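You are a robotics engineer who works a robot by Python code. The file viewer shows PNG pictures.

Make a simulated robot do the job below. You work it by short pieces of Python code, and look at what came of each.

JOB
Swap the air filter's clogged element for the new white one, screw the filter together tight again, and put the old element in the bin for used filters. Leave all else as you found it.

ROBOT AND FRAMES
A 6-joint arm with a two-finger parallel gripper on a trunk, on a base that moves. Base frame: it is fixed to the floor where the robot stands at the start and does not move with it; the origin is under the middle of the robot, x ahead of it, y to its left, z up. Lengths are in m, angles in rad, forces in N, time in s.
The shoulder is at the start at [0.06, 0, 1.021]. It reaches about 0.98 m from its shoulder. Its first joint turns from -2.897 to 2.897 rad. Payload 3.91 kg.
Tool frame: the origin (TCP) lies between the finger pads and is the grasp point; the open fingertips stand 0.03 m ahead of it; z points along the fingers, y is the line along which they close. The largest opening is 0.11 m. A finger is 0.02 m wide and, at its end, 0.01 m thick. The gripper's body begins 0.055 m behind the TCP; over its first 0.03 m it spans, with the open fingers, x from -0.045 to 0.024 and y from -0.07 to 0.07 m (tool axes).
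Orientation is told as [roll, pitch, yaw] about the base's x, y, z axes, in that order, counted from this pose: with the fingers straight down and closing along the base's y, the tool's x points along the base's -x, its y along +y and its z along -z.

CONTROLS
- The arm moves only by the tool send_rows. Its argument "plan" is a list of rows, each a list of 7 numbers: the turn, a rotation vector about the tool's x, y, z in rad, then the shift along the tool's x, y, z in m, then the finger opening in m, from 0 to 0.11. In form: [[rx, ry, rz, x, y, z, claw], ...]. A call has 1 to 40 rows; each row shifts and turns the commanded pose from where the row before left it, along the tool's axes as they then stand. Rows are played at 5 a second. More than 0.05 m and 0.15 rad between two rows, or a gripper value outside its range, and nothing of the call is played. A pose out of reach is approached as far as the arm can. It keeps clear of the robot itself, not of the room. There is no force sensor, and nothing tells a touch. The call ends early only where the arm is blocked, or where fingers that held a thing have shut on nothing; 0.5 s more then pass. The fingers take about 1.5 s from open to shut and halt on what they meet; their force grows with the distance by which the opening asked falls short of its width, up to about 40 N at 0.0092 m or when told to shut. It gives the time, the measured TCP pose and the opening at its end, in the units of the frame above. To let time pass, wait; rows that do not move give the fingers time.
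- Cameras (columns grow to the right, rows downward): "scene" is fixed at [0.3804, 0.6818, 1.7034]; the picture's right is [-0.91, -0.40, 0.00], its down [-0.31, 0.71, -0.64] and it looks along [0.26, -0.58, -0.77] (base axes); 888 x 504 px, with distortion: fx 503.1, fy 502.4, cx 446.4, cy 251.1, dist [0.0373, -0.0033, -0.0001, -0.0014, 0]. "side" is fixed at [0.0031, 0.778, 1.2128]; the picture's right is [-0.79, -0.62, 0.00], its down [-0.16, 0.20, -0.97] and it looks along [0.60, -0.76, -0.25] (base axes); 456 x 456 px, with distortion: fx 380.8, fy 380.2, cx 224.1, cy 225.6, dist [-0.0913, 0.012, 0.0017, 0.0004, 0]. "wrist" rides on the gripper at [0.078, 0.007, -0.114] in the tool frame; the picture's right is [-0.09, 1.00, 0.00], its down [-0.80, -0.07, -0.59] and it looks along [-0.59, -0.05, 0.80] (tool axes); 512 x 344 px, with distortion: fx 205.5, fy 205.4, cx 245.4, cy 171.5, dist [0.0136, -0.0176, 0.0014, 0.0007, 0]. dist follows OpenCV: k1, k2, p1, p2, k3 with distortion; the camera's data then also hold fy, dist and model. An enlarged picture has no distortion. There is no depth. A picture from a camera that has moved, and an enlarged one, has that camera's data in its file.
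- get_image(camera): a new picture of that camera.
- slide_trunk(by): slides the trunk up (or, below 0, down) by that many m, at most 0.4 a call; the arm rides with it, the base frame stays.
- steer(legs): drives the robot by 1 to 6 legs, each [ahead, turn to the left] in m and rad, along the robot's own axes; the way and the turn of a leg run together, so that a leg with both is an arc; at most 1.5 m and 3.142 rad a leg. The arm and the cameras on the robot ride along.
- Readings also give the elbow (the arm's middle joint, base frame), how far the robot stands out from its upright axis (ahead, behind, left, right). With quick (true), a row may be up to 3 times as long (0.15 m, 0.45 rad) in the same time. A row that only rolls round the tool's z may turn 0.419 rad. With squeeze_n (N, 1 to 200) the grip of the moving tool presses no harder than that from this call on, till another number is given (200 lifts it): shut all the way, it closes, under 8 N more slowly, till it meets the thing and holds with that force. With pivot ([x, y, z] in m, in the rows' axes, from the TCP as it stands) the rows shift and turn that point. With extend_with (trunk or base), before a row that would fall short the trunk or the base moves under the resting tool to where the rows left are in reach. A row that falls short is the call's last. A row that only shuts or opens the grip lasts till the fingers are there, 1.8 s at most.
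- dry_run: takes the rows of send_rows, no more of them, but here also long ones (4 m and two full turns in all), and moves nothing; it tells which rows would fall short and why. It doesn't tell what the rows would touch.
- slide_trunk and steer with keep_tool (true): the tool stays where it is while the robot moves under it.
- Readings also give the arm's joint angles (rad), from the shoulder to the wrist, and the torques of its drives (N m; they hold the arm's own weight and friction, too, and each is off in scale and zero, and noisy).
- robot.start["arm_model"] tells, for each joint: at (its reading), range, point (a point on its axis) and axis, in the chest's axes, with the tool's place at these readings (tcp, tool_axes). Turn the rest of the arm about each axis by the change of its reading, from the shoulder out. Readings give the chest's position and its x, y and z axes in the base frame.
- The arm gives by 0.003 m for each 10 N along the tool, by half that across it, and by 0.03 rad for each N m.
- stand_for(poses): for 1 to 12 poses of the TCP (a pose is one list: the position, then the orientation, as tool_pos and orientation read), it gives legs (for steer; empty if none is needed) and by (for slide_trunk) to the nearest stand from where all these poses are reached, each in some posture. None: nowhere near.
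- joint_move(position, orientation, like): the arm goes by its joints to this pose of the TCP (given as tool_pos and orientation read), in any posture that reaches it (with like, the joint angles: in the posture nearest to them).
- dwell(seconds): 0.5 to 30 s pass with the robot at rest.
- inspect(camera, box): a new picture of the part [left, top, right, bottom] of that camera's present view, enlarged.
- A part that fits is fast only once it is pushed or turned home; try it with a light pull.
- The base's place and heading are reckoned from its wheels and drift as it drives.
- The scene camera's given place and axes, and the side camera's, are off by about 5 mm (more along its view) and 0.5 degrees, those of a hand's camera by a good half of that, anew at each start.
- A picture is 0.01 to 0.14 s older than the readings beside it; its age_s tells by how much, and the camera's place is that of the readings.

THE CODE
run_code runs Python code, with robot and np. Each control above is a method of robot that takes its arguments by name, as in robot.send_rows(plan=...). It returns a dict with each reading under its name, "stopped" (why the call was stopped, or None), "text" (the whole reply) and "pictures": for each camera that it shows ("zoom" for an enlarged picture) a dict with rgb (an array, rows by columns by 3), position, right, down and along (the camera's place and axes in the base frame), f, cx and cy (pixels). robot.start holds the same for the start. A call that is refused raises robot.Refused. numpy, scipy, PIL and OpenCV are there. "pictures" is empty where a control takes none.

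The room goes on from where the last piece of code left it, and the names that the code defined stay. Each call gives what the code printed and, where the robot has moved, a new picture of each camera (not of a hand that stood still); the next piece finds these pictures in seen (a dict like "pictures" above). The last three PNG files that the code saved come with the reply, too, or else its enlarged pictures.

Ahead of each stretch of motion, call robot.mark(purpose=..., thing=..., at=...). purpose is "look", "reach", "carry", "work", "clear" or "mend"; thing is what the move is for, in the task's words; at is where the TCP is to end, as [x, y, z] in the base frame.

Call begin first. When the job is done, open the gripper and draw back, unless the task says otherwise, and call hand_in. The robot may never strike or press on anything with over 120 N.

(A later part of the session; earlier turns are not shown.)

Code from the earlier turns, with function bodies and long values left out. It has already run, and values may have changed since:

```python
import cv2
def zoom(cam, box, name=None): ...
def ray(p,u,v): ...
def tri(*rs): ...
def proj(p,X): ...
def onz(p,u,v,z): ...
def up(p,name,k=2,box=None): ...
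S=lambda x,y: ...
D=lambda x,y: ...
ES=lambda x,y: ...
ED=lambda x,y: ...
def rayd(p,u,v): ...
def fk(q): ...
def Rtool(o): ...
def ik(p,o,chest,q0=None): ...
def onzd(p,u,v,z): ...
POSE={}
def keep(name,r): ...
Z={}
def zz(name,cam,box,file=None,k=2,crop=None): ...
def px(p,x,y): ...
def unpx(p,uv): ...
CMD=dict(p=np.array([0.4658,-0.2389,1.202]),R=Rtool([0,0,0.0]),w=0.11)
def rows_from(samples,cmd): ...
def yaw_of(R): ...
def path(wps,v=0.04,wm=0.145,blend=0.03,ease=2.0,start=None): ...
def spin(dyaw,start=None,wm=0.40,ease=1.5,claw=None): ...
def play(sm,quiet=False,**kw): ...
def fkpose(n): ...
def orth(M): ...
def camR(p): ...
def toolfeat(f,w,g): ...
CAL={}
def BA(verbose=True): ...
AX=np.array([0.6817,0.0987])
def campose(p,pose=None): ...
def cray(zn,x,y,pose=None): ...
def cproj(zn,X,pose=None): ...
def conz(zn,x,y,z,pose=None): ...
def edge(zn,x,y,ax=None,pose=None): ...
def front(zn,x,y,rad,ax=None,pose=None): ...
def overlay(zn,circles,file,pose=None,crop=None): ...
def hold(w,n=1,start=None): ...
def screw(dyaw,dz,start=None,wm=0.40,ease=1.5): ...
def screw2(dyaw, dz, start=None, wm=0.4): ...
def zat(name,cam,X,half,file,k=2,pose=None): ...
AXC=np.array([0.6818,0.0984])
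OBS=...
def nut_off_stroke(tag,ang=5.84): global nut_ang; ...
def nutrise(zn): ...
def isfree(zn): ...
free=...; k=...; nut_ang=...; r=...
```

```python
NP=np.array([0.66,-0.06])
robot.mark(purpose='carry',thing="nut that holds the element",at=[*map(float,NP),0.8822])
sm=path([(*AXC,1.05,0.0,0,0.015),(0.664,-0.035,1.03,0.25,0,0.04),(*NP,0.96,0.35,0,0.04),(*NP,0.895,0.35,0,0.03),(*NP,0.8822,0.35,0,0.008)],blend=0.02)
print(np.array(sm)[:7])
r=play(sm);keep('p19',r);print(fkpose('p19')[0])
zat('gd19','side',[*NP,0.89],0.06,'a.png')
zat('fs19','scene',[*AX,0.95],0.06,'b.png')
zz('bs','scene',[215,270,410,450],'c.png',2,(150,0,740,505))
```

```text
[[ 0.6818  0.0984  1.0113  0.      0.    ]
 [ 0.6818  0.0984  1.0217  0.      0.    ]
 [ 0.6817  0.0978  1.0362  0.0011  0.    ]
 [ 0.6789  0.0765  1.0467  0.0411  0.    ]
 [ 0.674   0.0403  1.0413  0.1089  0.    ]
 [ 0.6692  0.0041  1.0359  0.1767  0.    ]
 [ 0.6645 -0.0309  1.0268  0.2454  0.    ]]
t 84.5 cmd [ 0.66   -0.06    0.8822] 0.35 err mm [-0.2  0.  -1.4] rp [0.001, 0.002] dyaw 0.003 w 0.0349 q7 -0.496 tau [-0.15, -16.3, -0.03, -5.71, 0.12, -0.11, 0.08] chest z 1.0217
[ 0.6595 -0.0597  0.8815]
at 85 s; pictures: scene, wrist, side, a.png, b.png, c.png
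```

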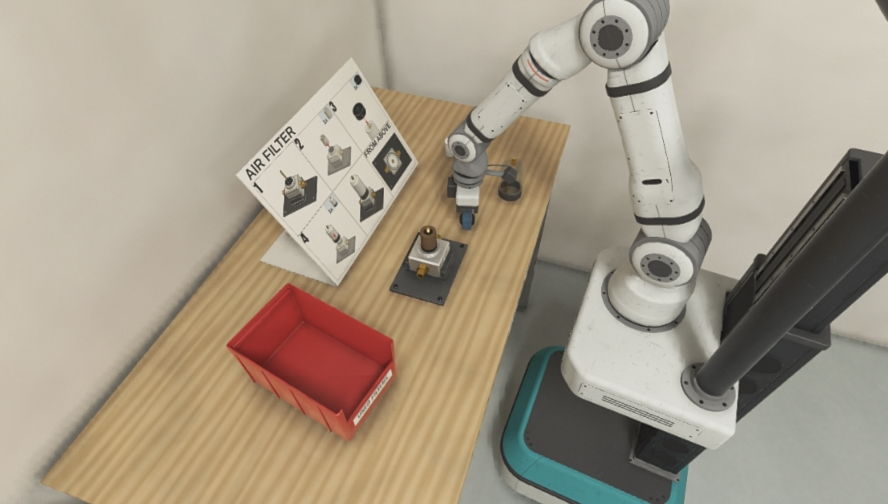

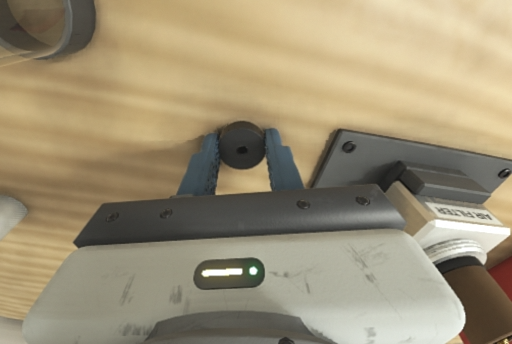

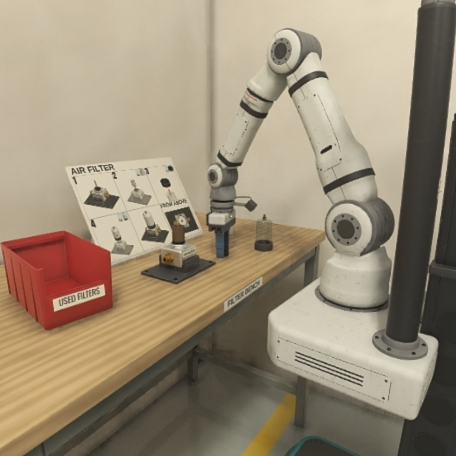

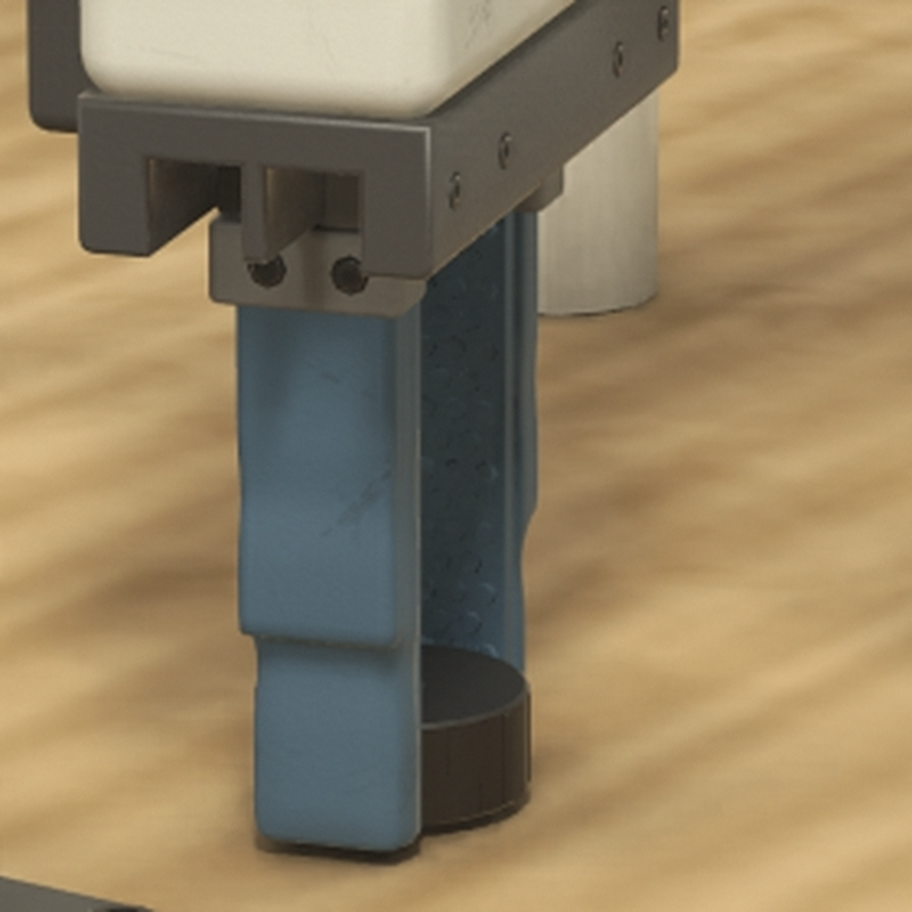

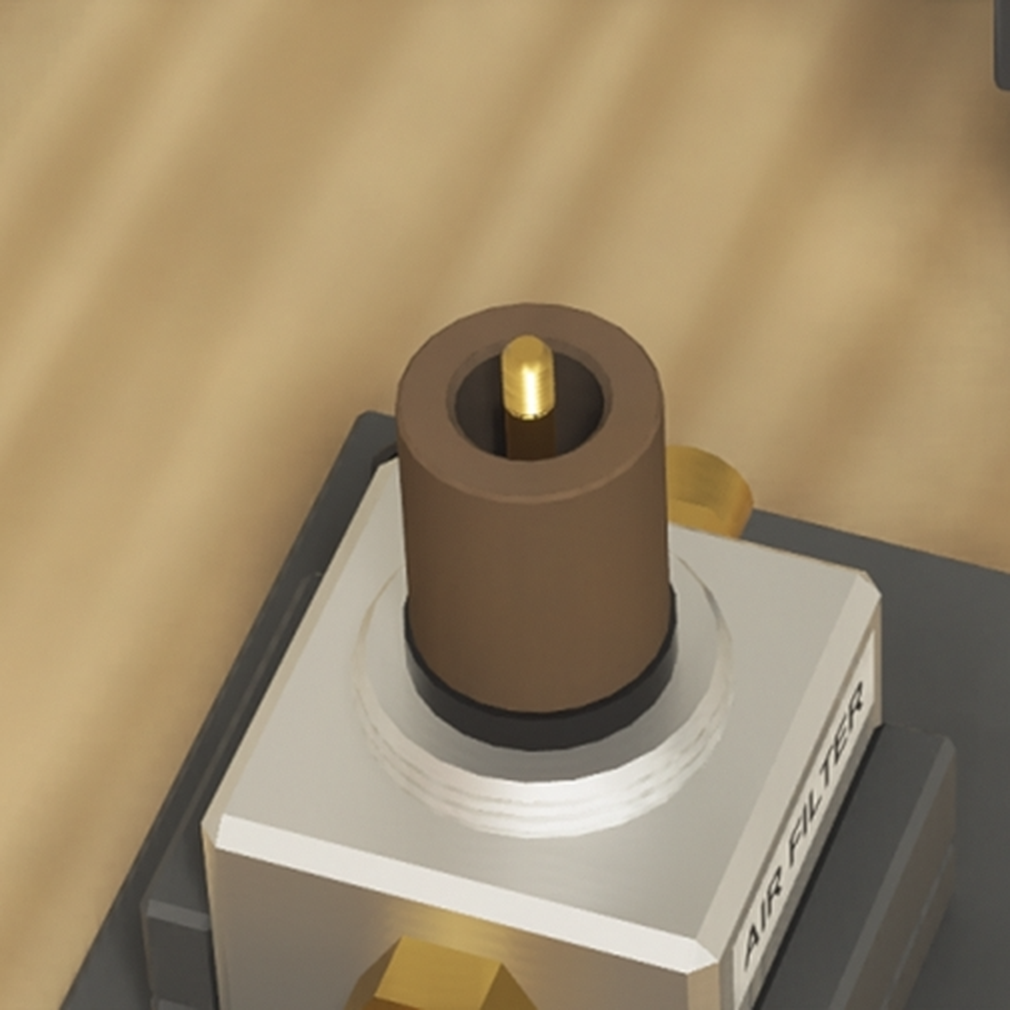

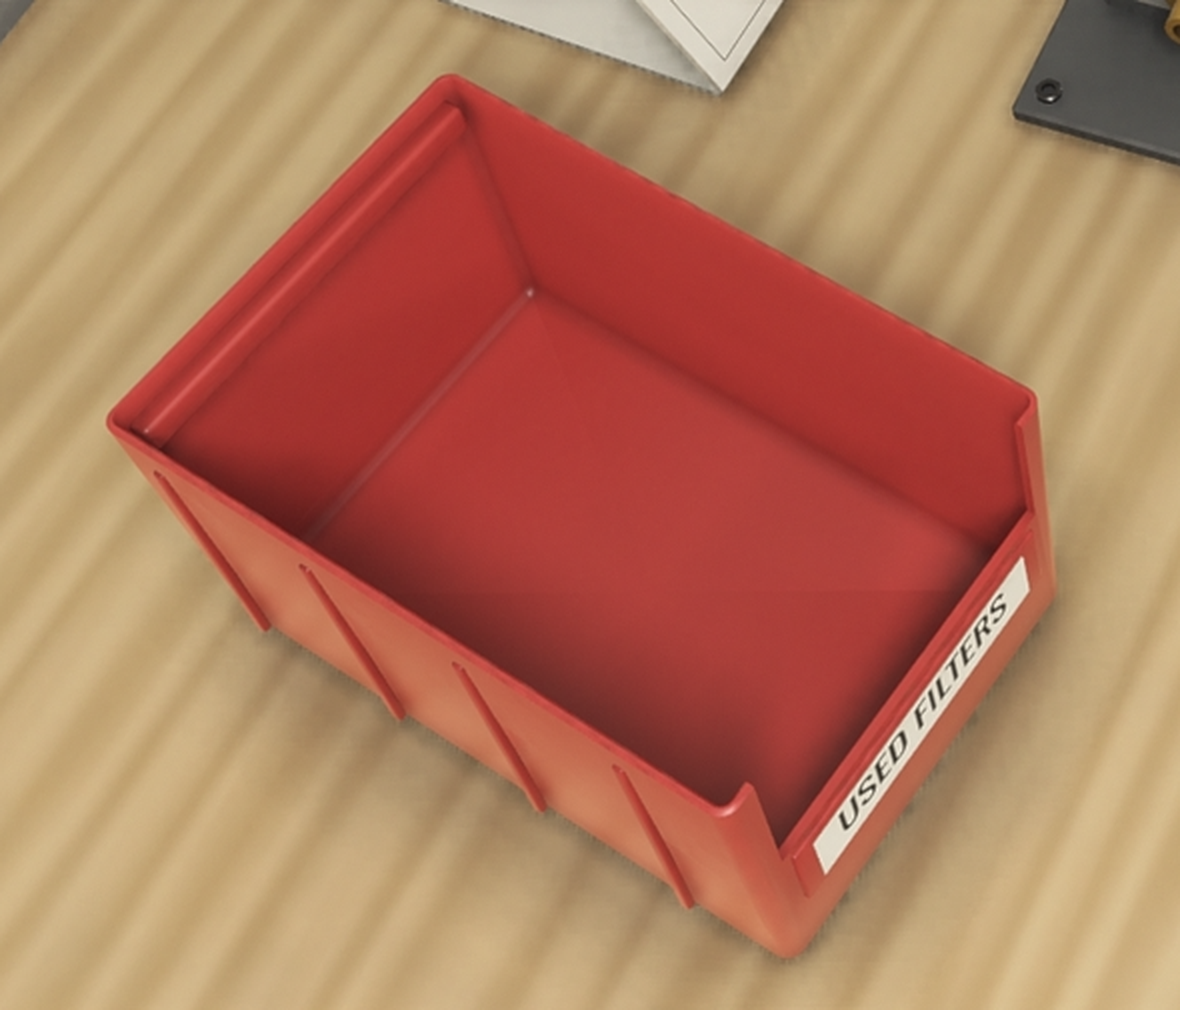

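```python
cs=[conz('bs',x,y,0.975) for x,y in [(105,422),(448,70),(1040,394),(730,816)]];print(np.array(cs),np.mean(cs,0));print('floor corner',conz('bs',531,290,0.853),'outer foot',conz('bs',792,962,0.85))
OBS+=[('gd19','p19','T+a',266,271),('gd19','p19','T+b',348,275)]
ZE=0.981
robot.mark(purpose='clear',thing="nut that holds the element",at=[*map(float,NP),1.0])
r=play(hold(0.052))
robot.mark(purpose='reach',thing="clogged element",at=[*map(float,AXC),ZE])
sm=path([(*NP,0.98,0.5,0.052,0.04),(0.666,-0.02,1.045,0.7,0.052,0.045),(*AXC,1.045,0.95,0.052,0.04),(*AXC,ZE,1.0,0.052,0.02)],blend=0.025)
sm+=hold(0.0,start=sm[-1])
r=play(sm,squeeze_n=20);keep('p20',r);print(fkpose('p20')[0])
zz('w20','wrist',[160,20,330,190],'a.png',3,(85,0,430,344))
robot.mark(purpose='carry',thing="clogged element",at=[0.745,0.405,0.908])
r=play(path([(*AXC,ZE+0.012,1.0,0,0.005),(*AXC,ZE+0.07,1.0,0,0.025)],blend=0.005));keep('p21',r);print(fkpose('p21')[0])
zat('gd21','side',[*AX,0.98],0.07,'b.png')
zat('fs21','scene',[*AX,0.95],0.06,'c.png')
```

```text
[[0.8746 0.4634 0.975 ]
 [0.8572 0.3167 0.975 ]
 [0.6277 0.3448 0.975 ]
 [0.644  0.491  0.975 ]] [0.7509 0.404  0.975 ]
floor corner [0.8538 0.323  0.853 ] outer foot [0.6488 0.4883 0.85  ]
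t 85.3 cmd [ 0.66   -0.06    0.8822] 0.35 err mm [-0.4  0.  -1.4] rp [0.001, 0.002] dyaw 0.003 w 0.0517 q7 -0.496 tau [-0.53, -15.71, -0.23, -5.83, 0.09, -0.01, 0.12] chest z 1.0217
t 89.6 cmd [0.6818 0.0984 0.981 ] 1.0 err mm [ 1.   0.9 -0.9] rp [-0.001, 0.001] dyaw 0.002 w 0.0312 q7 -0.773 tau [-0.8, -13.92, -0.1, -8.01, 0.05, -0.01, 0.15] chest z 1.0217
[0.6821 0.1001 0.9815]
t 91.5 cmd [0.6818 0.0984 1.051 ] 1.0 err mm [-0.7  1.2 -2.3] rp [0.0, 0.001] dyaw 0.002 w 0.0312 q7 -0.775 tau [-1.07, -14.14, -0.28, -8.39, 0.09, -0.1, 0.16] chest z 1.0217
[0.6817 0.099  1.0502]
at 92 s; pictures: scene, wrist, side, a.png, b.png, c.png
```

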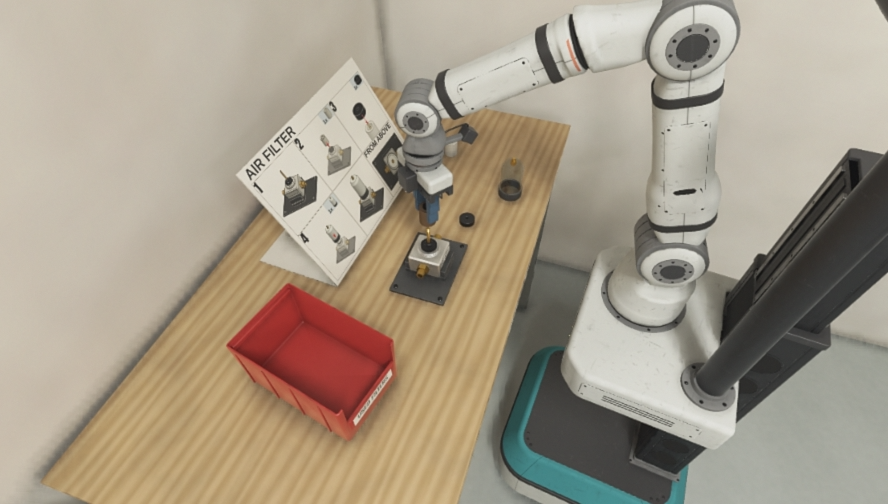

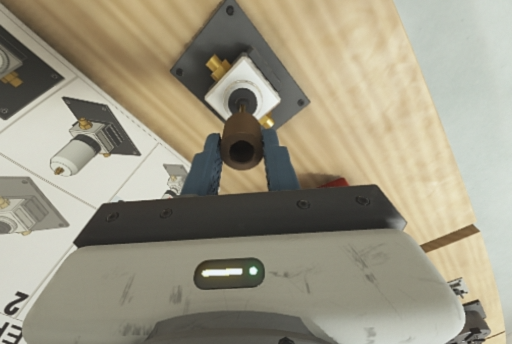

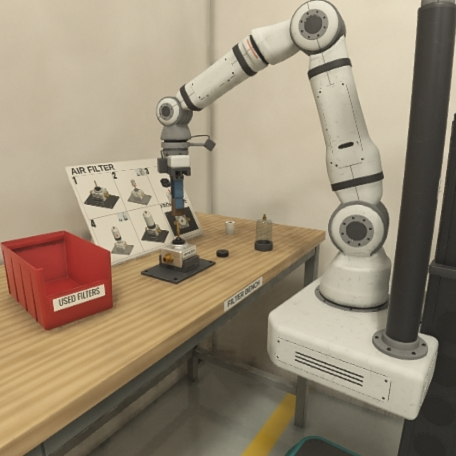

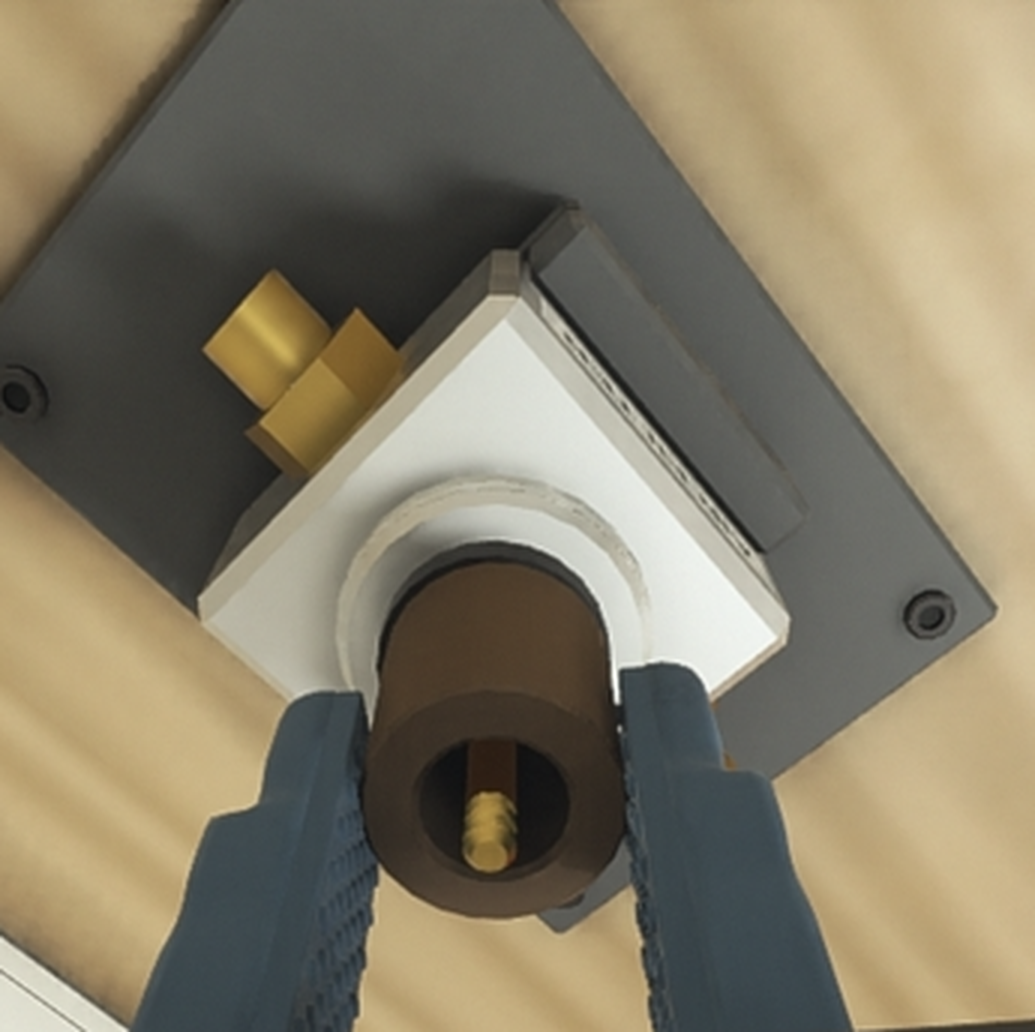

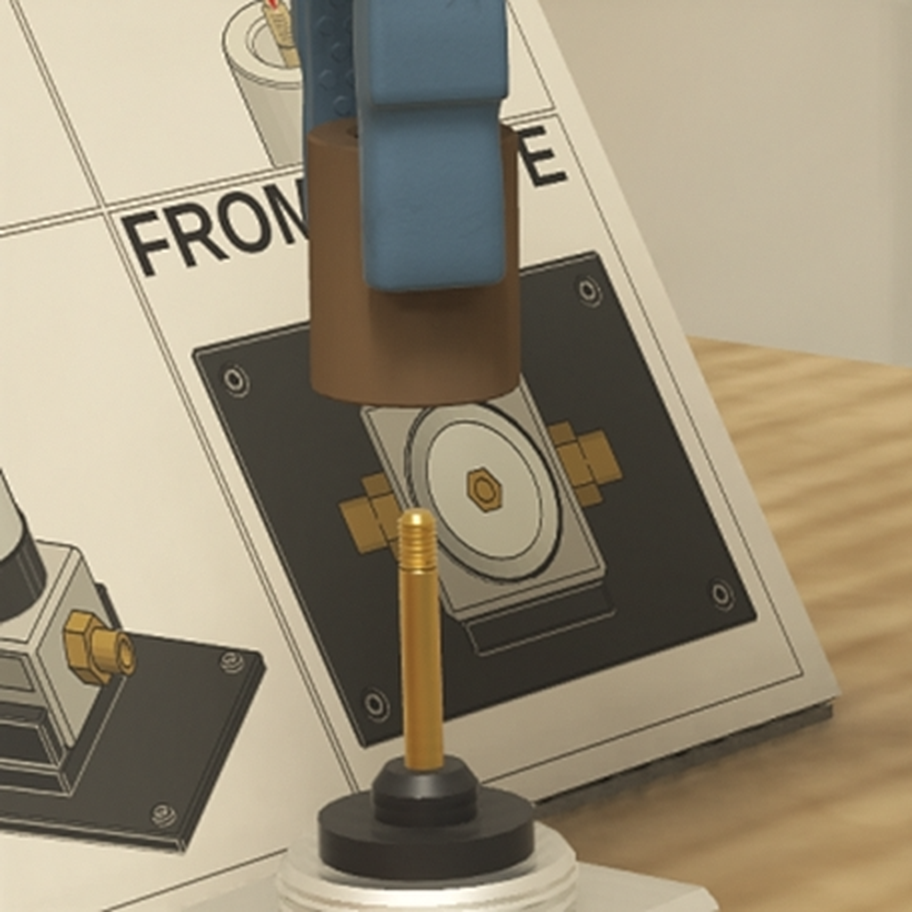

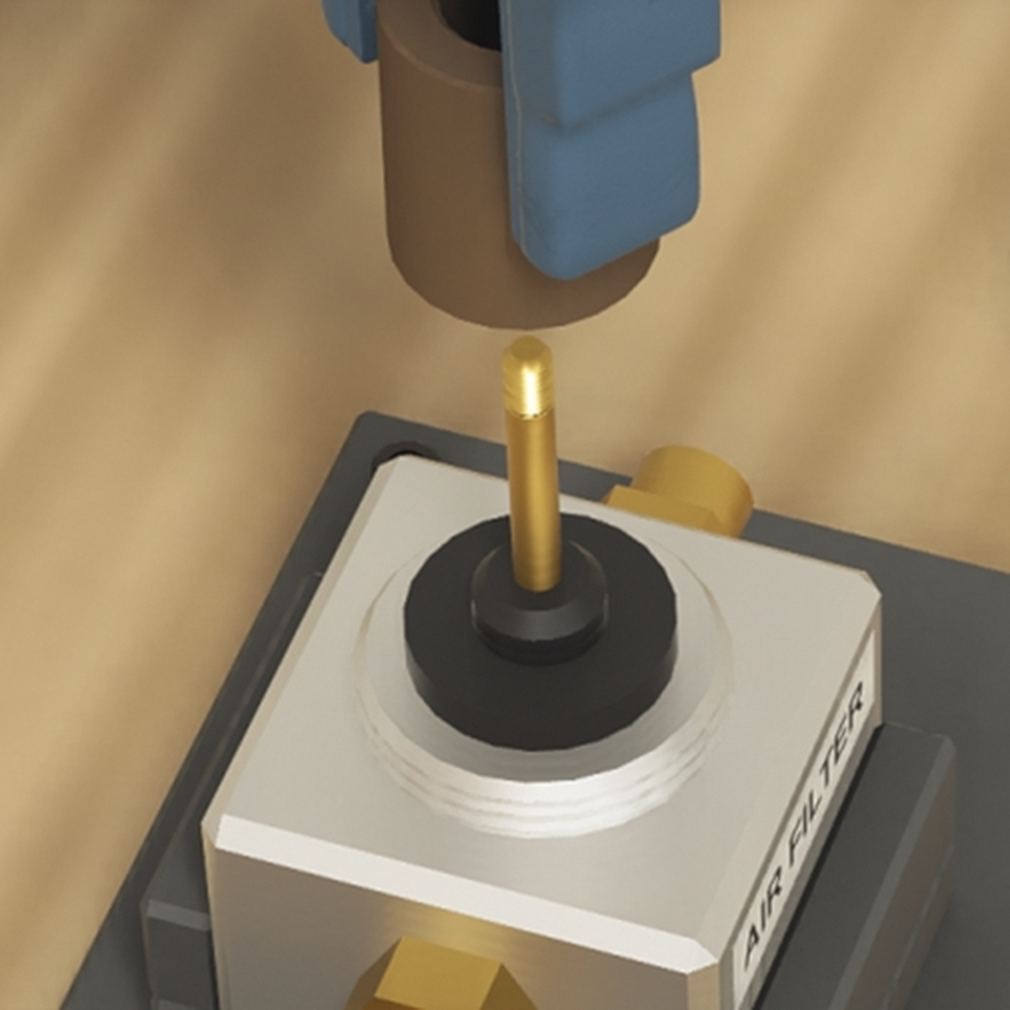

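```python
BIN=np.array([0.738,0.400])
robot.mark(purpose='carry',thing="clogged element",at=[*map(float,BIN),0.906])
sm=path([(0.733,0.385,1.085,1.45,0,0.045),(*BIN,1.0,1.45,0,0.04),(*BIN,0.92,1.45,0,0.03),(*BIN,0.906,1.45,0,0.008)],blend=0.035)
r=play(sm);keep('p22',r);print(fkpose('p22')[0])
zz('w22','wrist',[160,60,330,190],'a.png',2)
zz('bs22','scene',[215,270,410,450],'c.png',2,(150,0,740,505))
```

```text
t 94.8 cmd [0.738 0.4   0.906] 1.45 err mm [-2.3  1.3 -0.8] rp [-0.004, 0.001] dyaw 0.006 w 0.0312 q7 -0.764 tau [-0.85, -24.59, -0.06, -8.14, 0.0, -0.03, 0.15] chest z 1.0217
[0.7364 0.4009 0.9059]
at 95 s; pictures: scene, wrist, side, a.png, c.png
```

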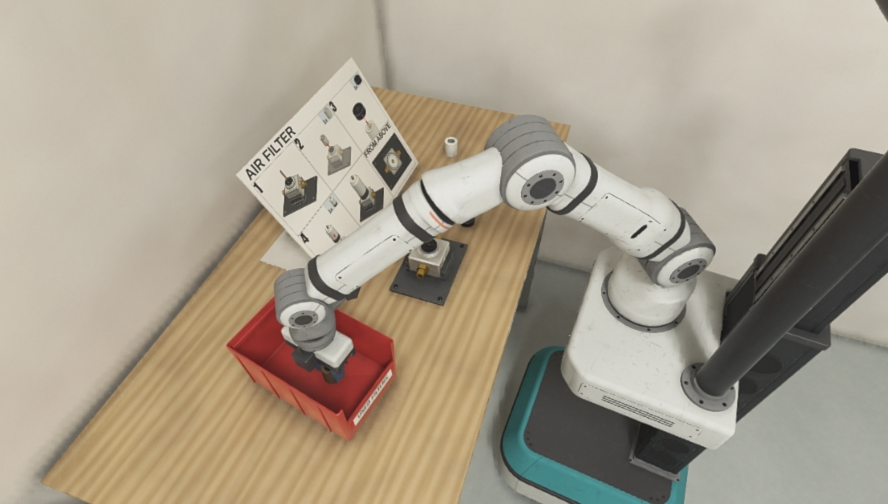

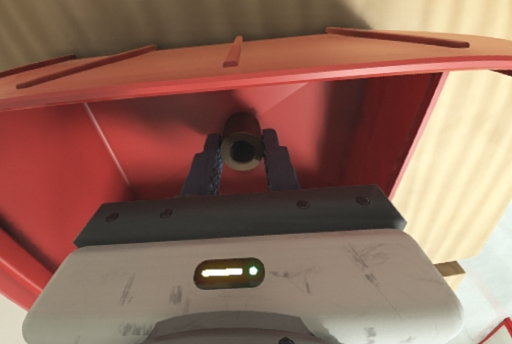

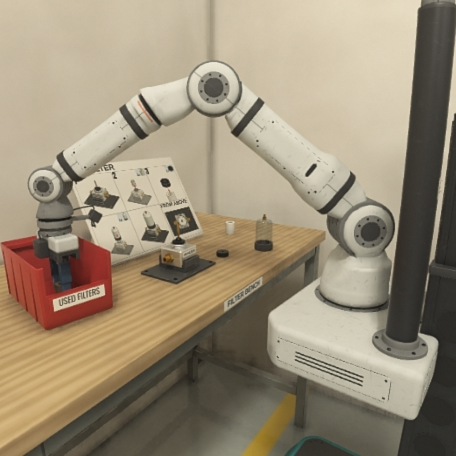

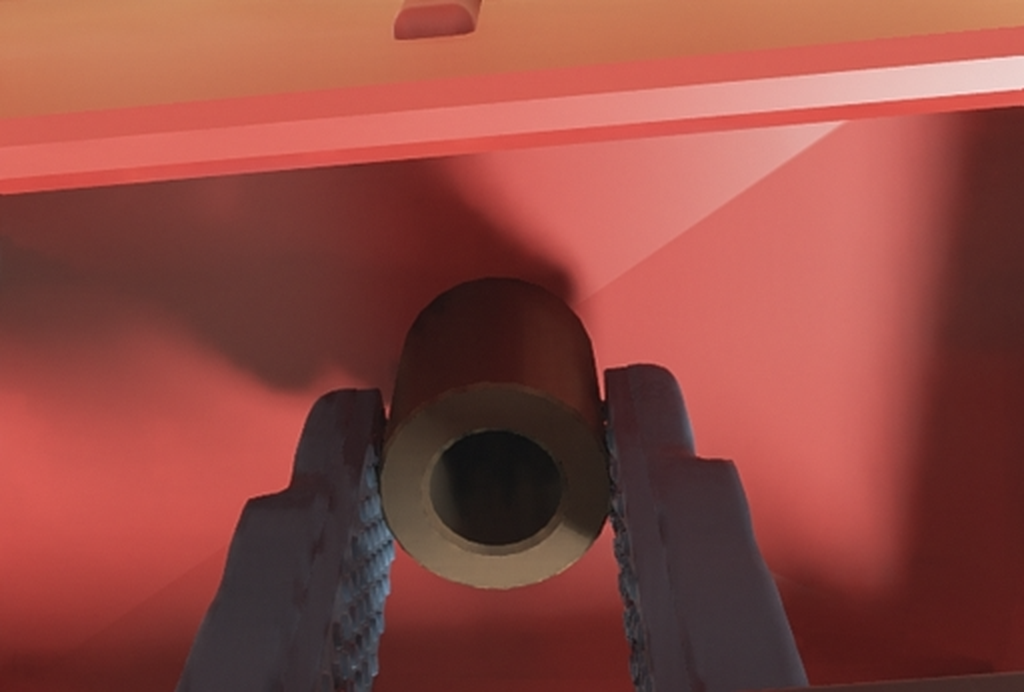

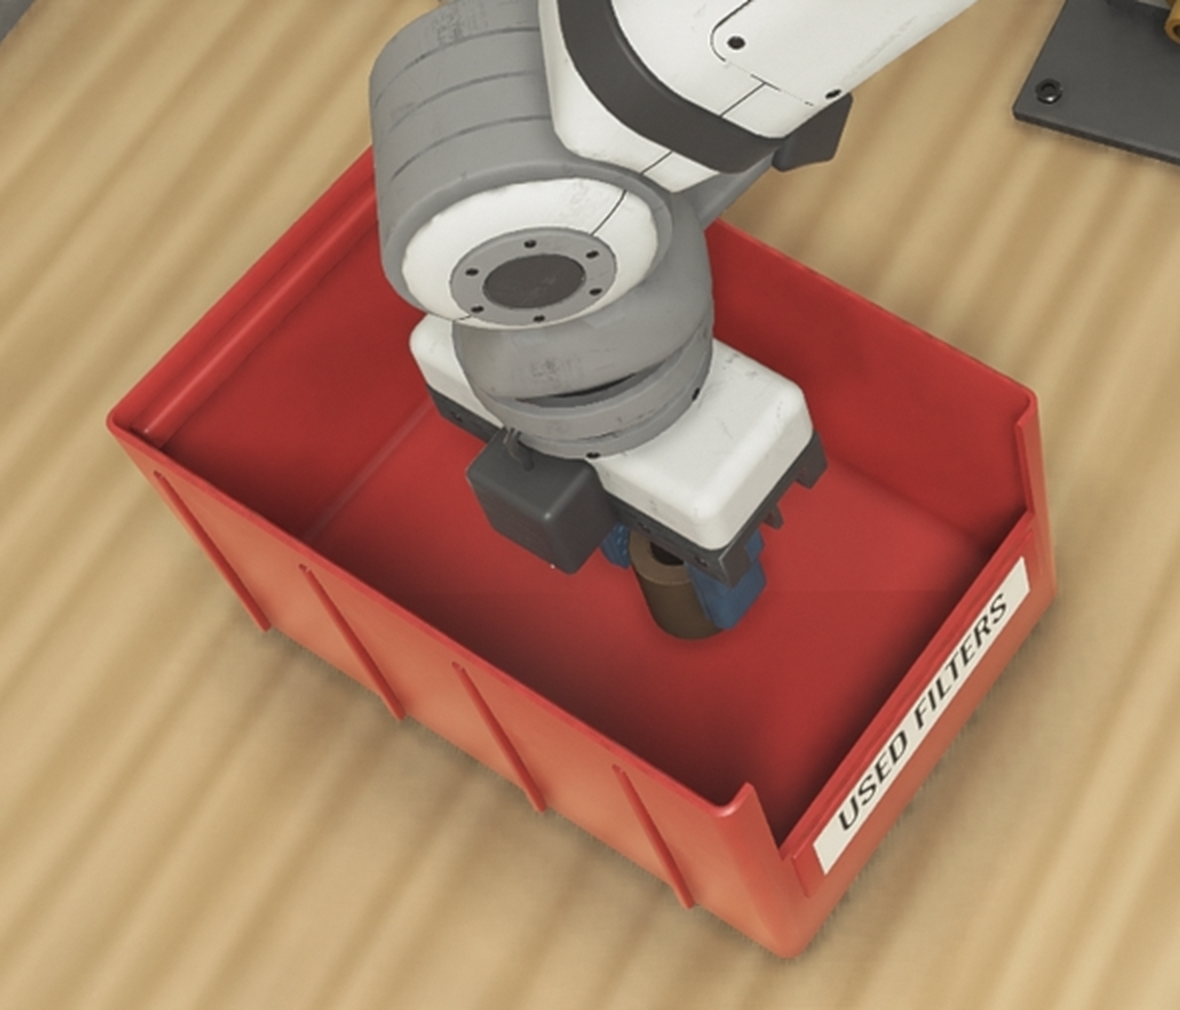

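```python
NEW=CAL['F']['new'][:2].copy()
robot.mark(purpose='clear',thing="clogged element",at=[*map(float,BIN),1.06])
r=play(hold(0.052))
ZP=0.9018
NC=NEW+[0.0005,-0.0005]
robot.mark(purpose='reach',thing="new white element",at=[*map(float,NC),ZP])
sm=path([(*BIN,1.075,1.45,0.052,0.04),(0.785,-0.22,1.04,1.85,0.052,0.048),(*NC,0.97,1.9,0.052,0.04),(*NC,ZP,1.9,0.052,0.022)],blend=0.04)
print(len(sm))
r=play(sm);keep('p23',r);print(fkpose('p23')[0])
zz('w23','wrist',[160,60,330,190],'a.png',2)
zat('gd23','side',[*NEW,0.905],0.07,'b.png')
zz('bs23','scene',[215,270,410,450],'c.png',1,(150,0,740,505))
```

```text
t 95.6 cmd [0.738 0.4   0.906] 1.45 err mm [-1.6 -0.6 -2. ] rp [-0.004, 0.003] dyaw 0.006 w 0.052 q7 -0.766 tau [-0.47, -24.13, -0.24, -8.29, 0.07, -0.03, 0.14] chest z 1.0217
24
t 101.0 cmd [ 0.7935 -0.2722  0.9018] 1.9 err mm [ 0.7 -0.  -2.1] rp [-0.002, -0.003] dyaw -0.002 w 0.052 q7 -2.363 tau [-0.72, -23.71, -0.01, -7.52, 0.06, -0.1, 0.11] chest z 1.0217
[ 0.7936 -0.2714  0.9003]
at 101 s; pictures: scene, wrist, side, a.png, b.png, c.png
```

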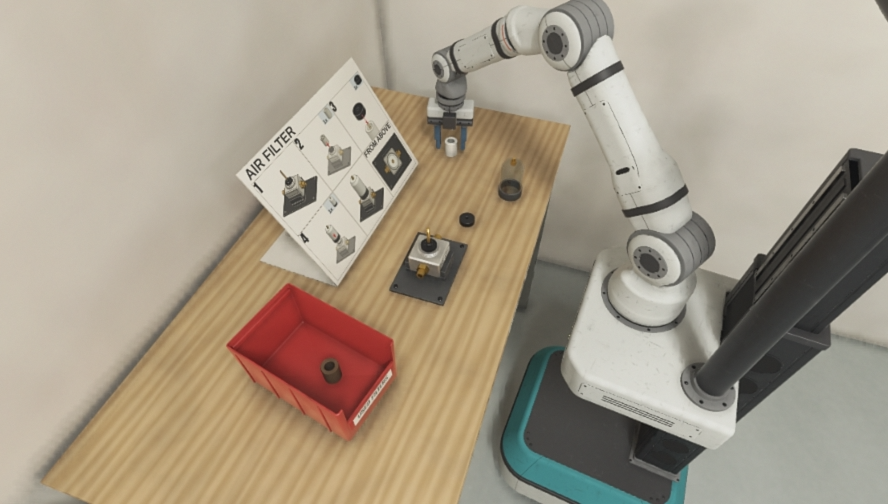

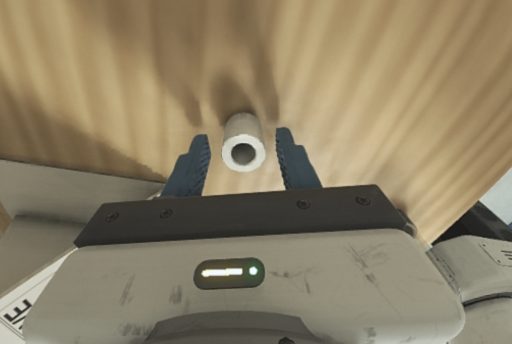

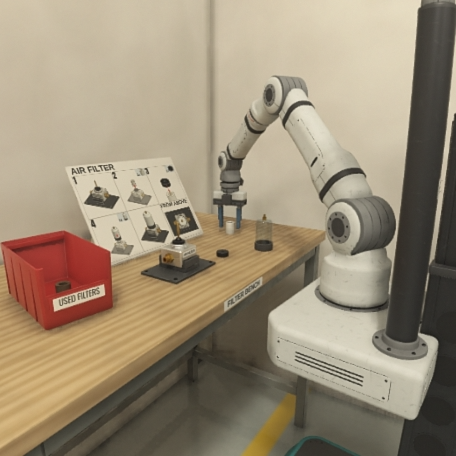

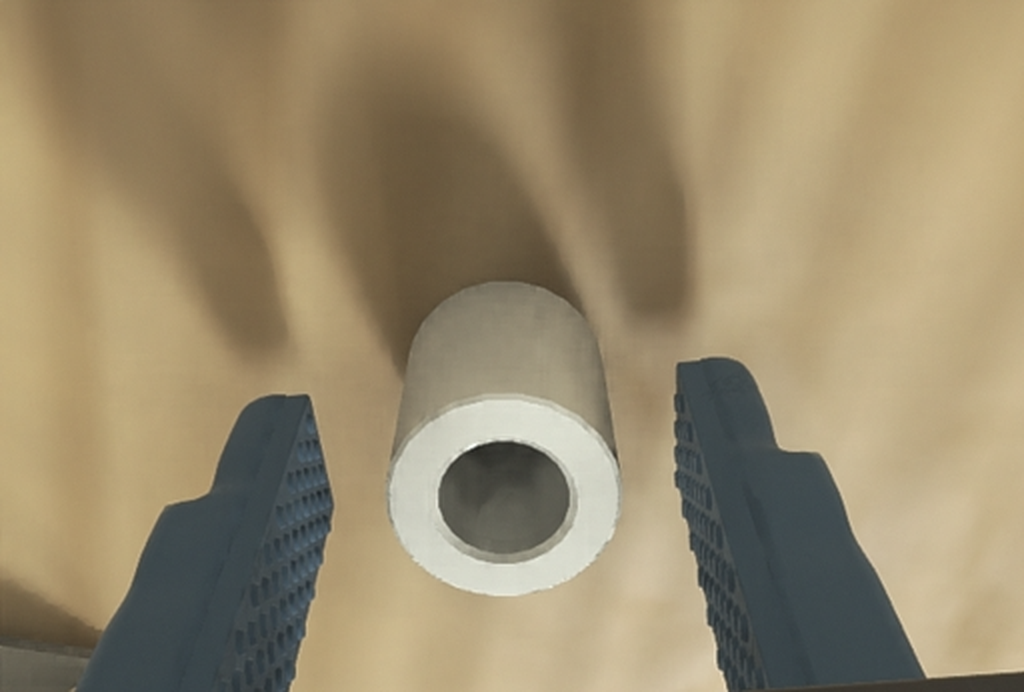

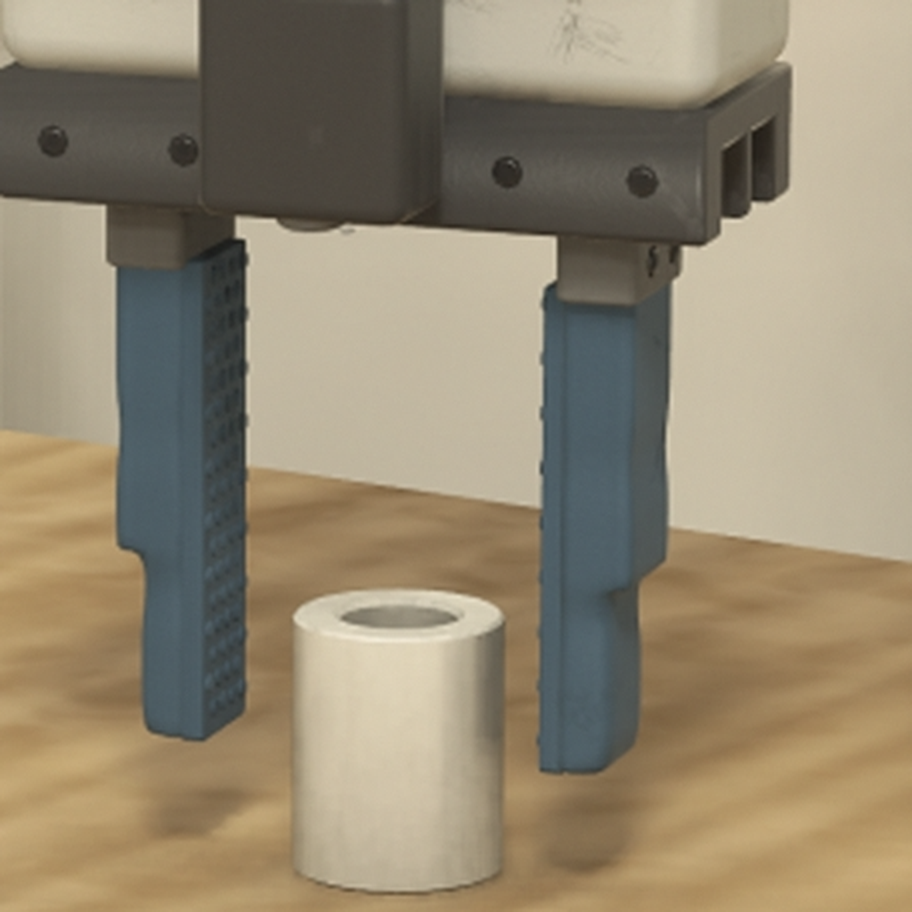

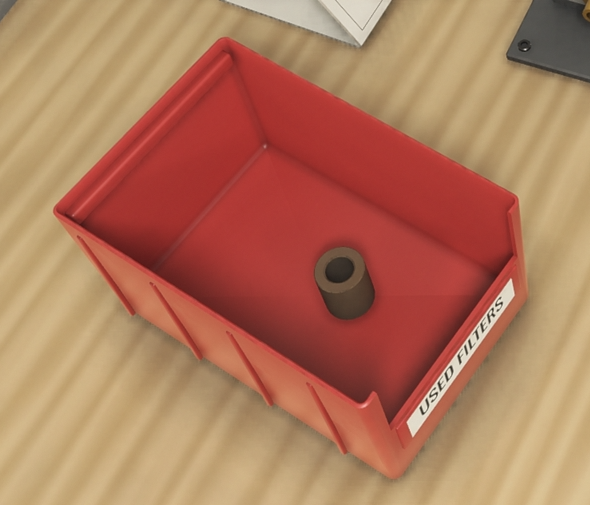

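```python
r=play(hold(0.0),squeeze_n=20)
robot.mark(purpose='carry',thing="new white element",at=[*map(float,AXC),0.979])
sm=path([(*NC,0.98,1.95,0,0.03),(0.75,-0.15,1.06,2.1,0,0.045),(0.683,0.09,1.075,2.3,0,0.045),(*AXC,1.038,2.3,0,0.025)],blend=0.035)
r=play(sm);keep('p24',r);print(fkpose('p24')[0])
zz('w24','wrist',[160,60,330,190],'a.png',2)
zat('gd24','side',[*AX,0.98],0.07,'b.png')
zat('fs24','scene',[*AX,0.97],0.06,'c.png')
```

```text
t 102.6 cmd [ 0.7935 -0.2722  0.9018] 1.9 err mm [ 1.1 -0.1 -1.7] rp [-0.001, -0.004] dyaw 0.009 w 0.031 q7 -2.372 tau [-0.03, -23.09, -0.14, -7.49, 0.08, -0.08, 0.11] chest z 1.0217
t 106.1 cmd [0.6818 0.0984 1.038 ] 2.3 err mm [-1.4 -2.4 -2.2] rp [0.001, 0.003] dyaw 0.002 w 0.031 q7 -2.079 tau [-0.11, -14.46, -0.31, -8.32, 0.14, 0.0, 0.07] chest z 1.0217
[0.6814 0.0976 1.0371]
at 106 s; pictures: scene, wrist, side, a.png, b.png, c.png
```

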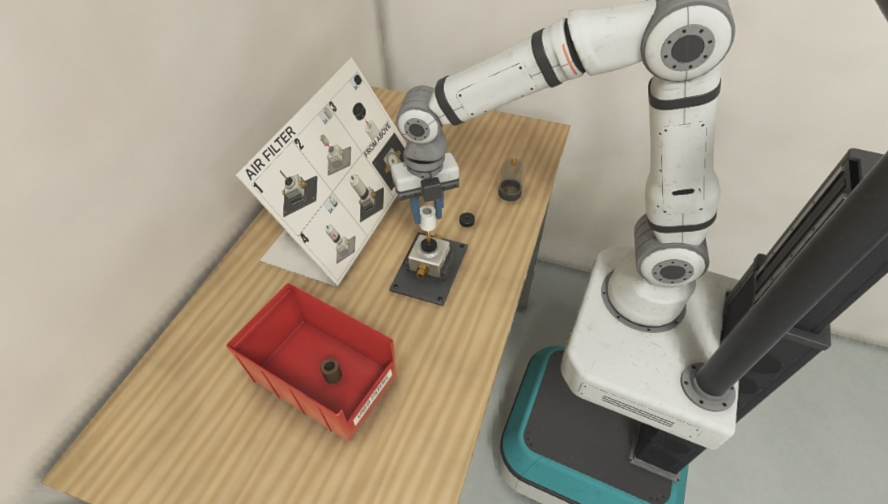

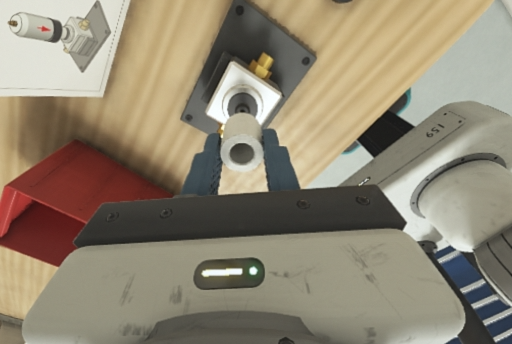

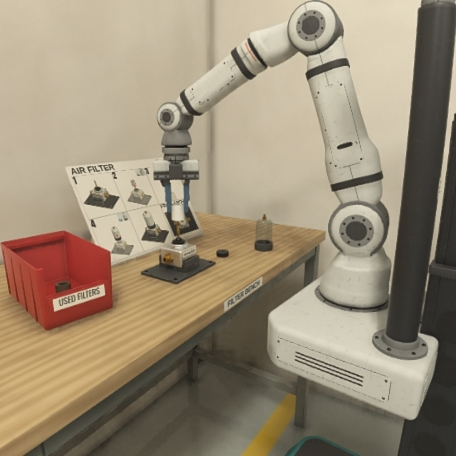

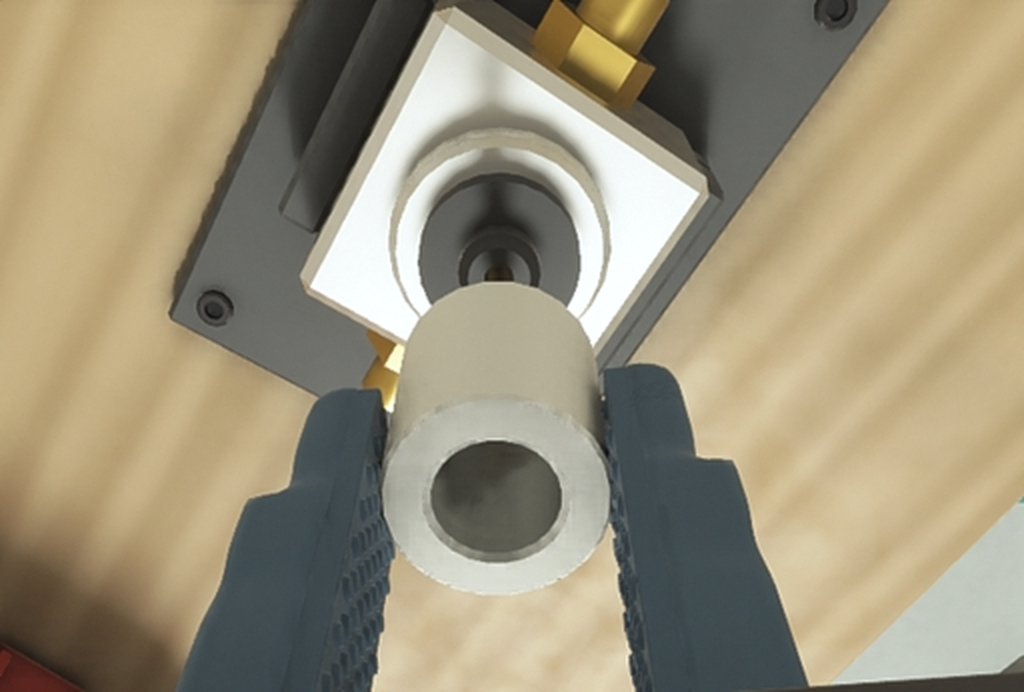

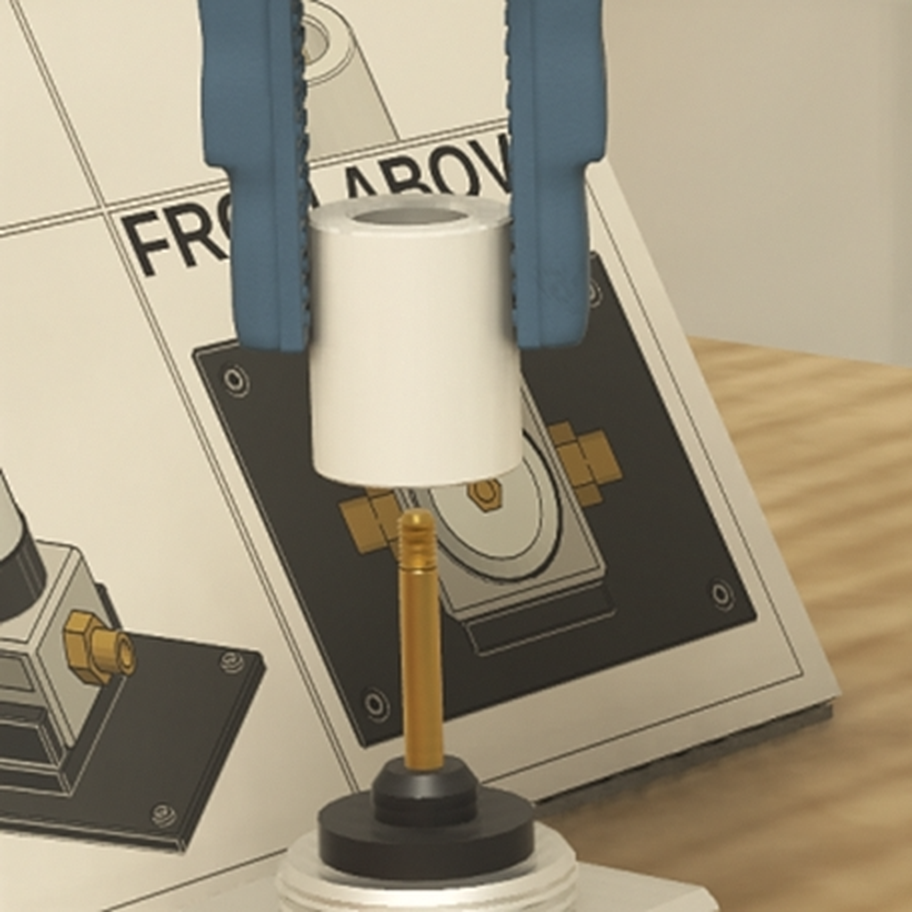

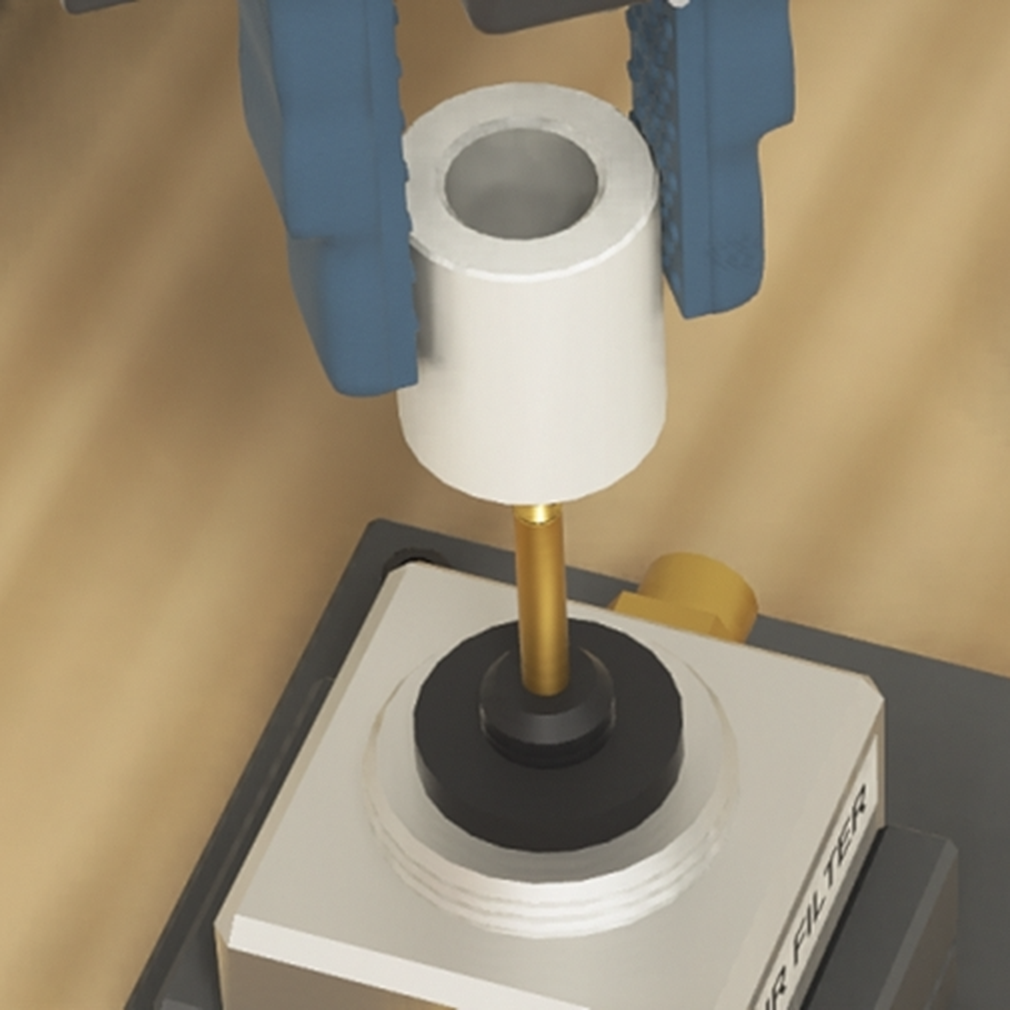

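```python
AX=CAL['F']['nuthole'][:2].copy()
X,e=tri(cray('gd24',412,214),cray('fs24',521,178),cray('w24',496,497,'p24'));print(X,e,X[:2]-AX)
X2,e=tri(cray('gd24',412,214),cray('fs24',521,178));print(X2,e,X2[:2]-AX)
c=AXC-np.clip(X2[:2]-AX,-.0012,.0012)
zs_=CMD['p'][2]-(X2[2]-0.9695);print(c,zs_)
sm=path([(*c,zs_+0.012,2.3,0,0.018),(*c,zs_-0.001,2.3,0,0.005)],blend=0.006)
r=play(sm);keep('p25',r);print(fkpose('p25')[0])
zz('w25','wrist',[160,20,330,190],'a.png',3,(85,0,430,344))
zat('fd25','side',[0.6817,0.0987,0.95],0.06,'b.png')
zat('fs25','scene',[0.6817,0.0987,0.95],0.06,'c.png')
```

```text
[0.6819 0.0972 1.0253] [np.float64(9.86800018773517e-05), np.float64(7.741505326897216e-05), np.float64(2.4368108649985172e-05)] [ 0.0004 -0.0015]
[0.6819 0.0972 1.0252] [np.float64(8.642512606824857e-05), np.float64(8.642512606823612e-05)] [ 0.0004 -0.0015]
[0.6814 0.0996] 0.9822654392848393
t 107.6 cmd [0.6814 0.0996 0.9813] 2.3 err mm [-1.8 -1.5 -2.5] rp [0.002, 0.003] dyaw 0.002 w 0.031 q7 -2.07 tau [-0.54, -13.7, -0.01, -6.77, 0.13, -0.05, 0.13] chest z 1.0217
[0.6809 0.1005 0.981 ]
at 108 s; pictures: scene, wrist, side, a.png, b.png, c.png
```

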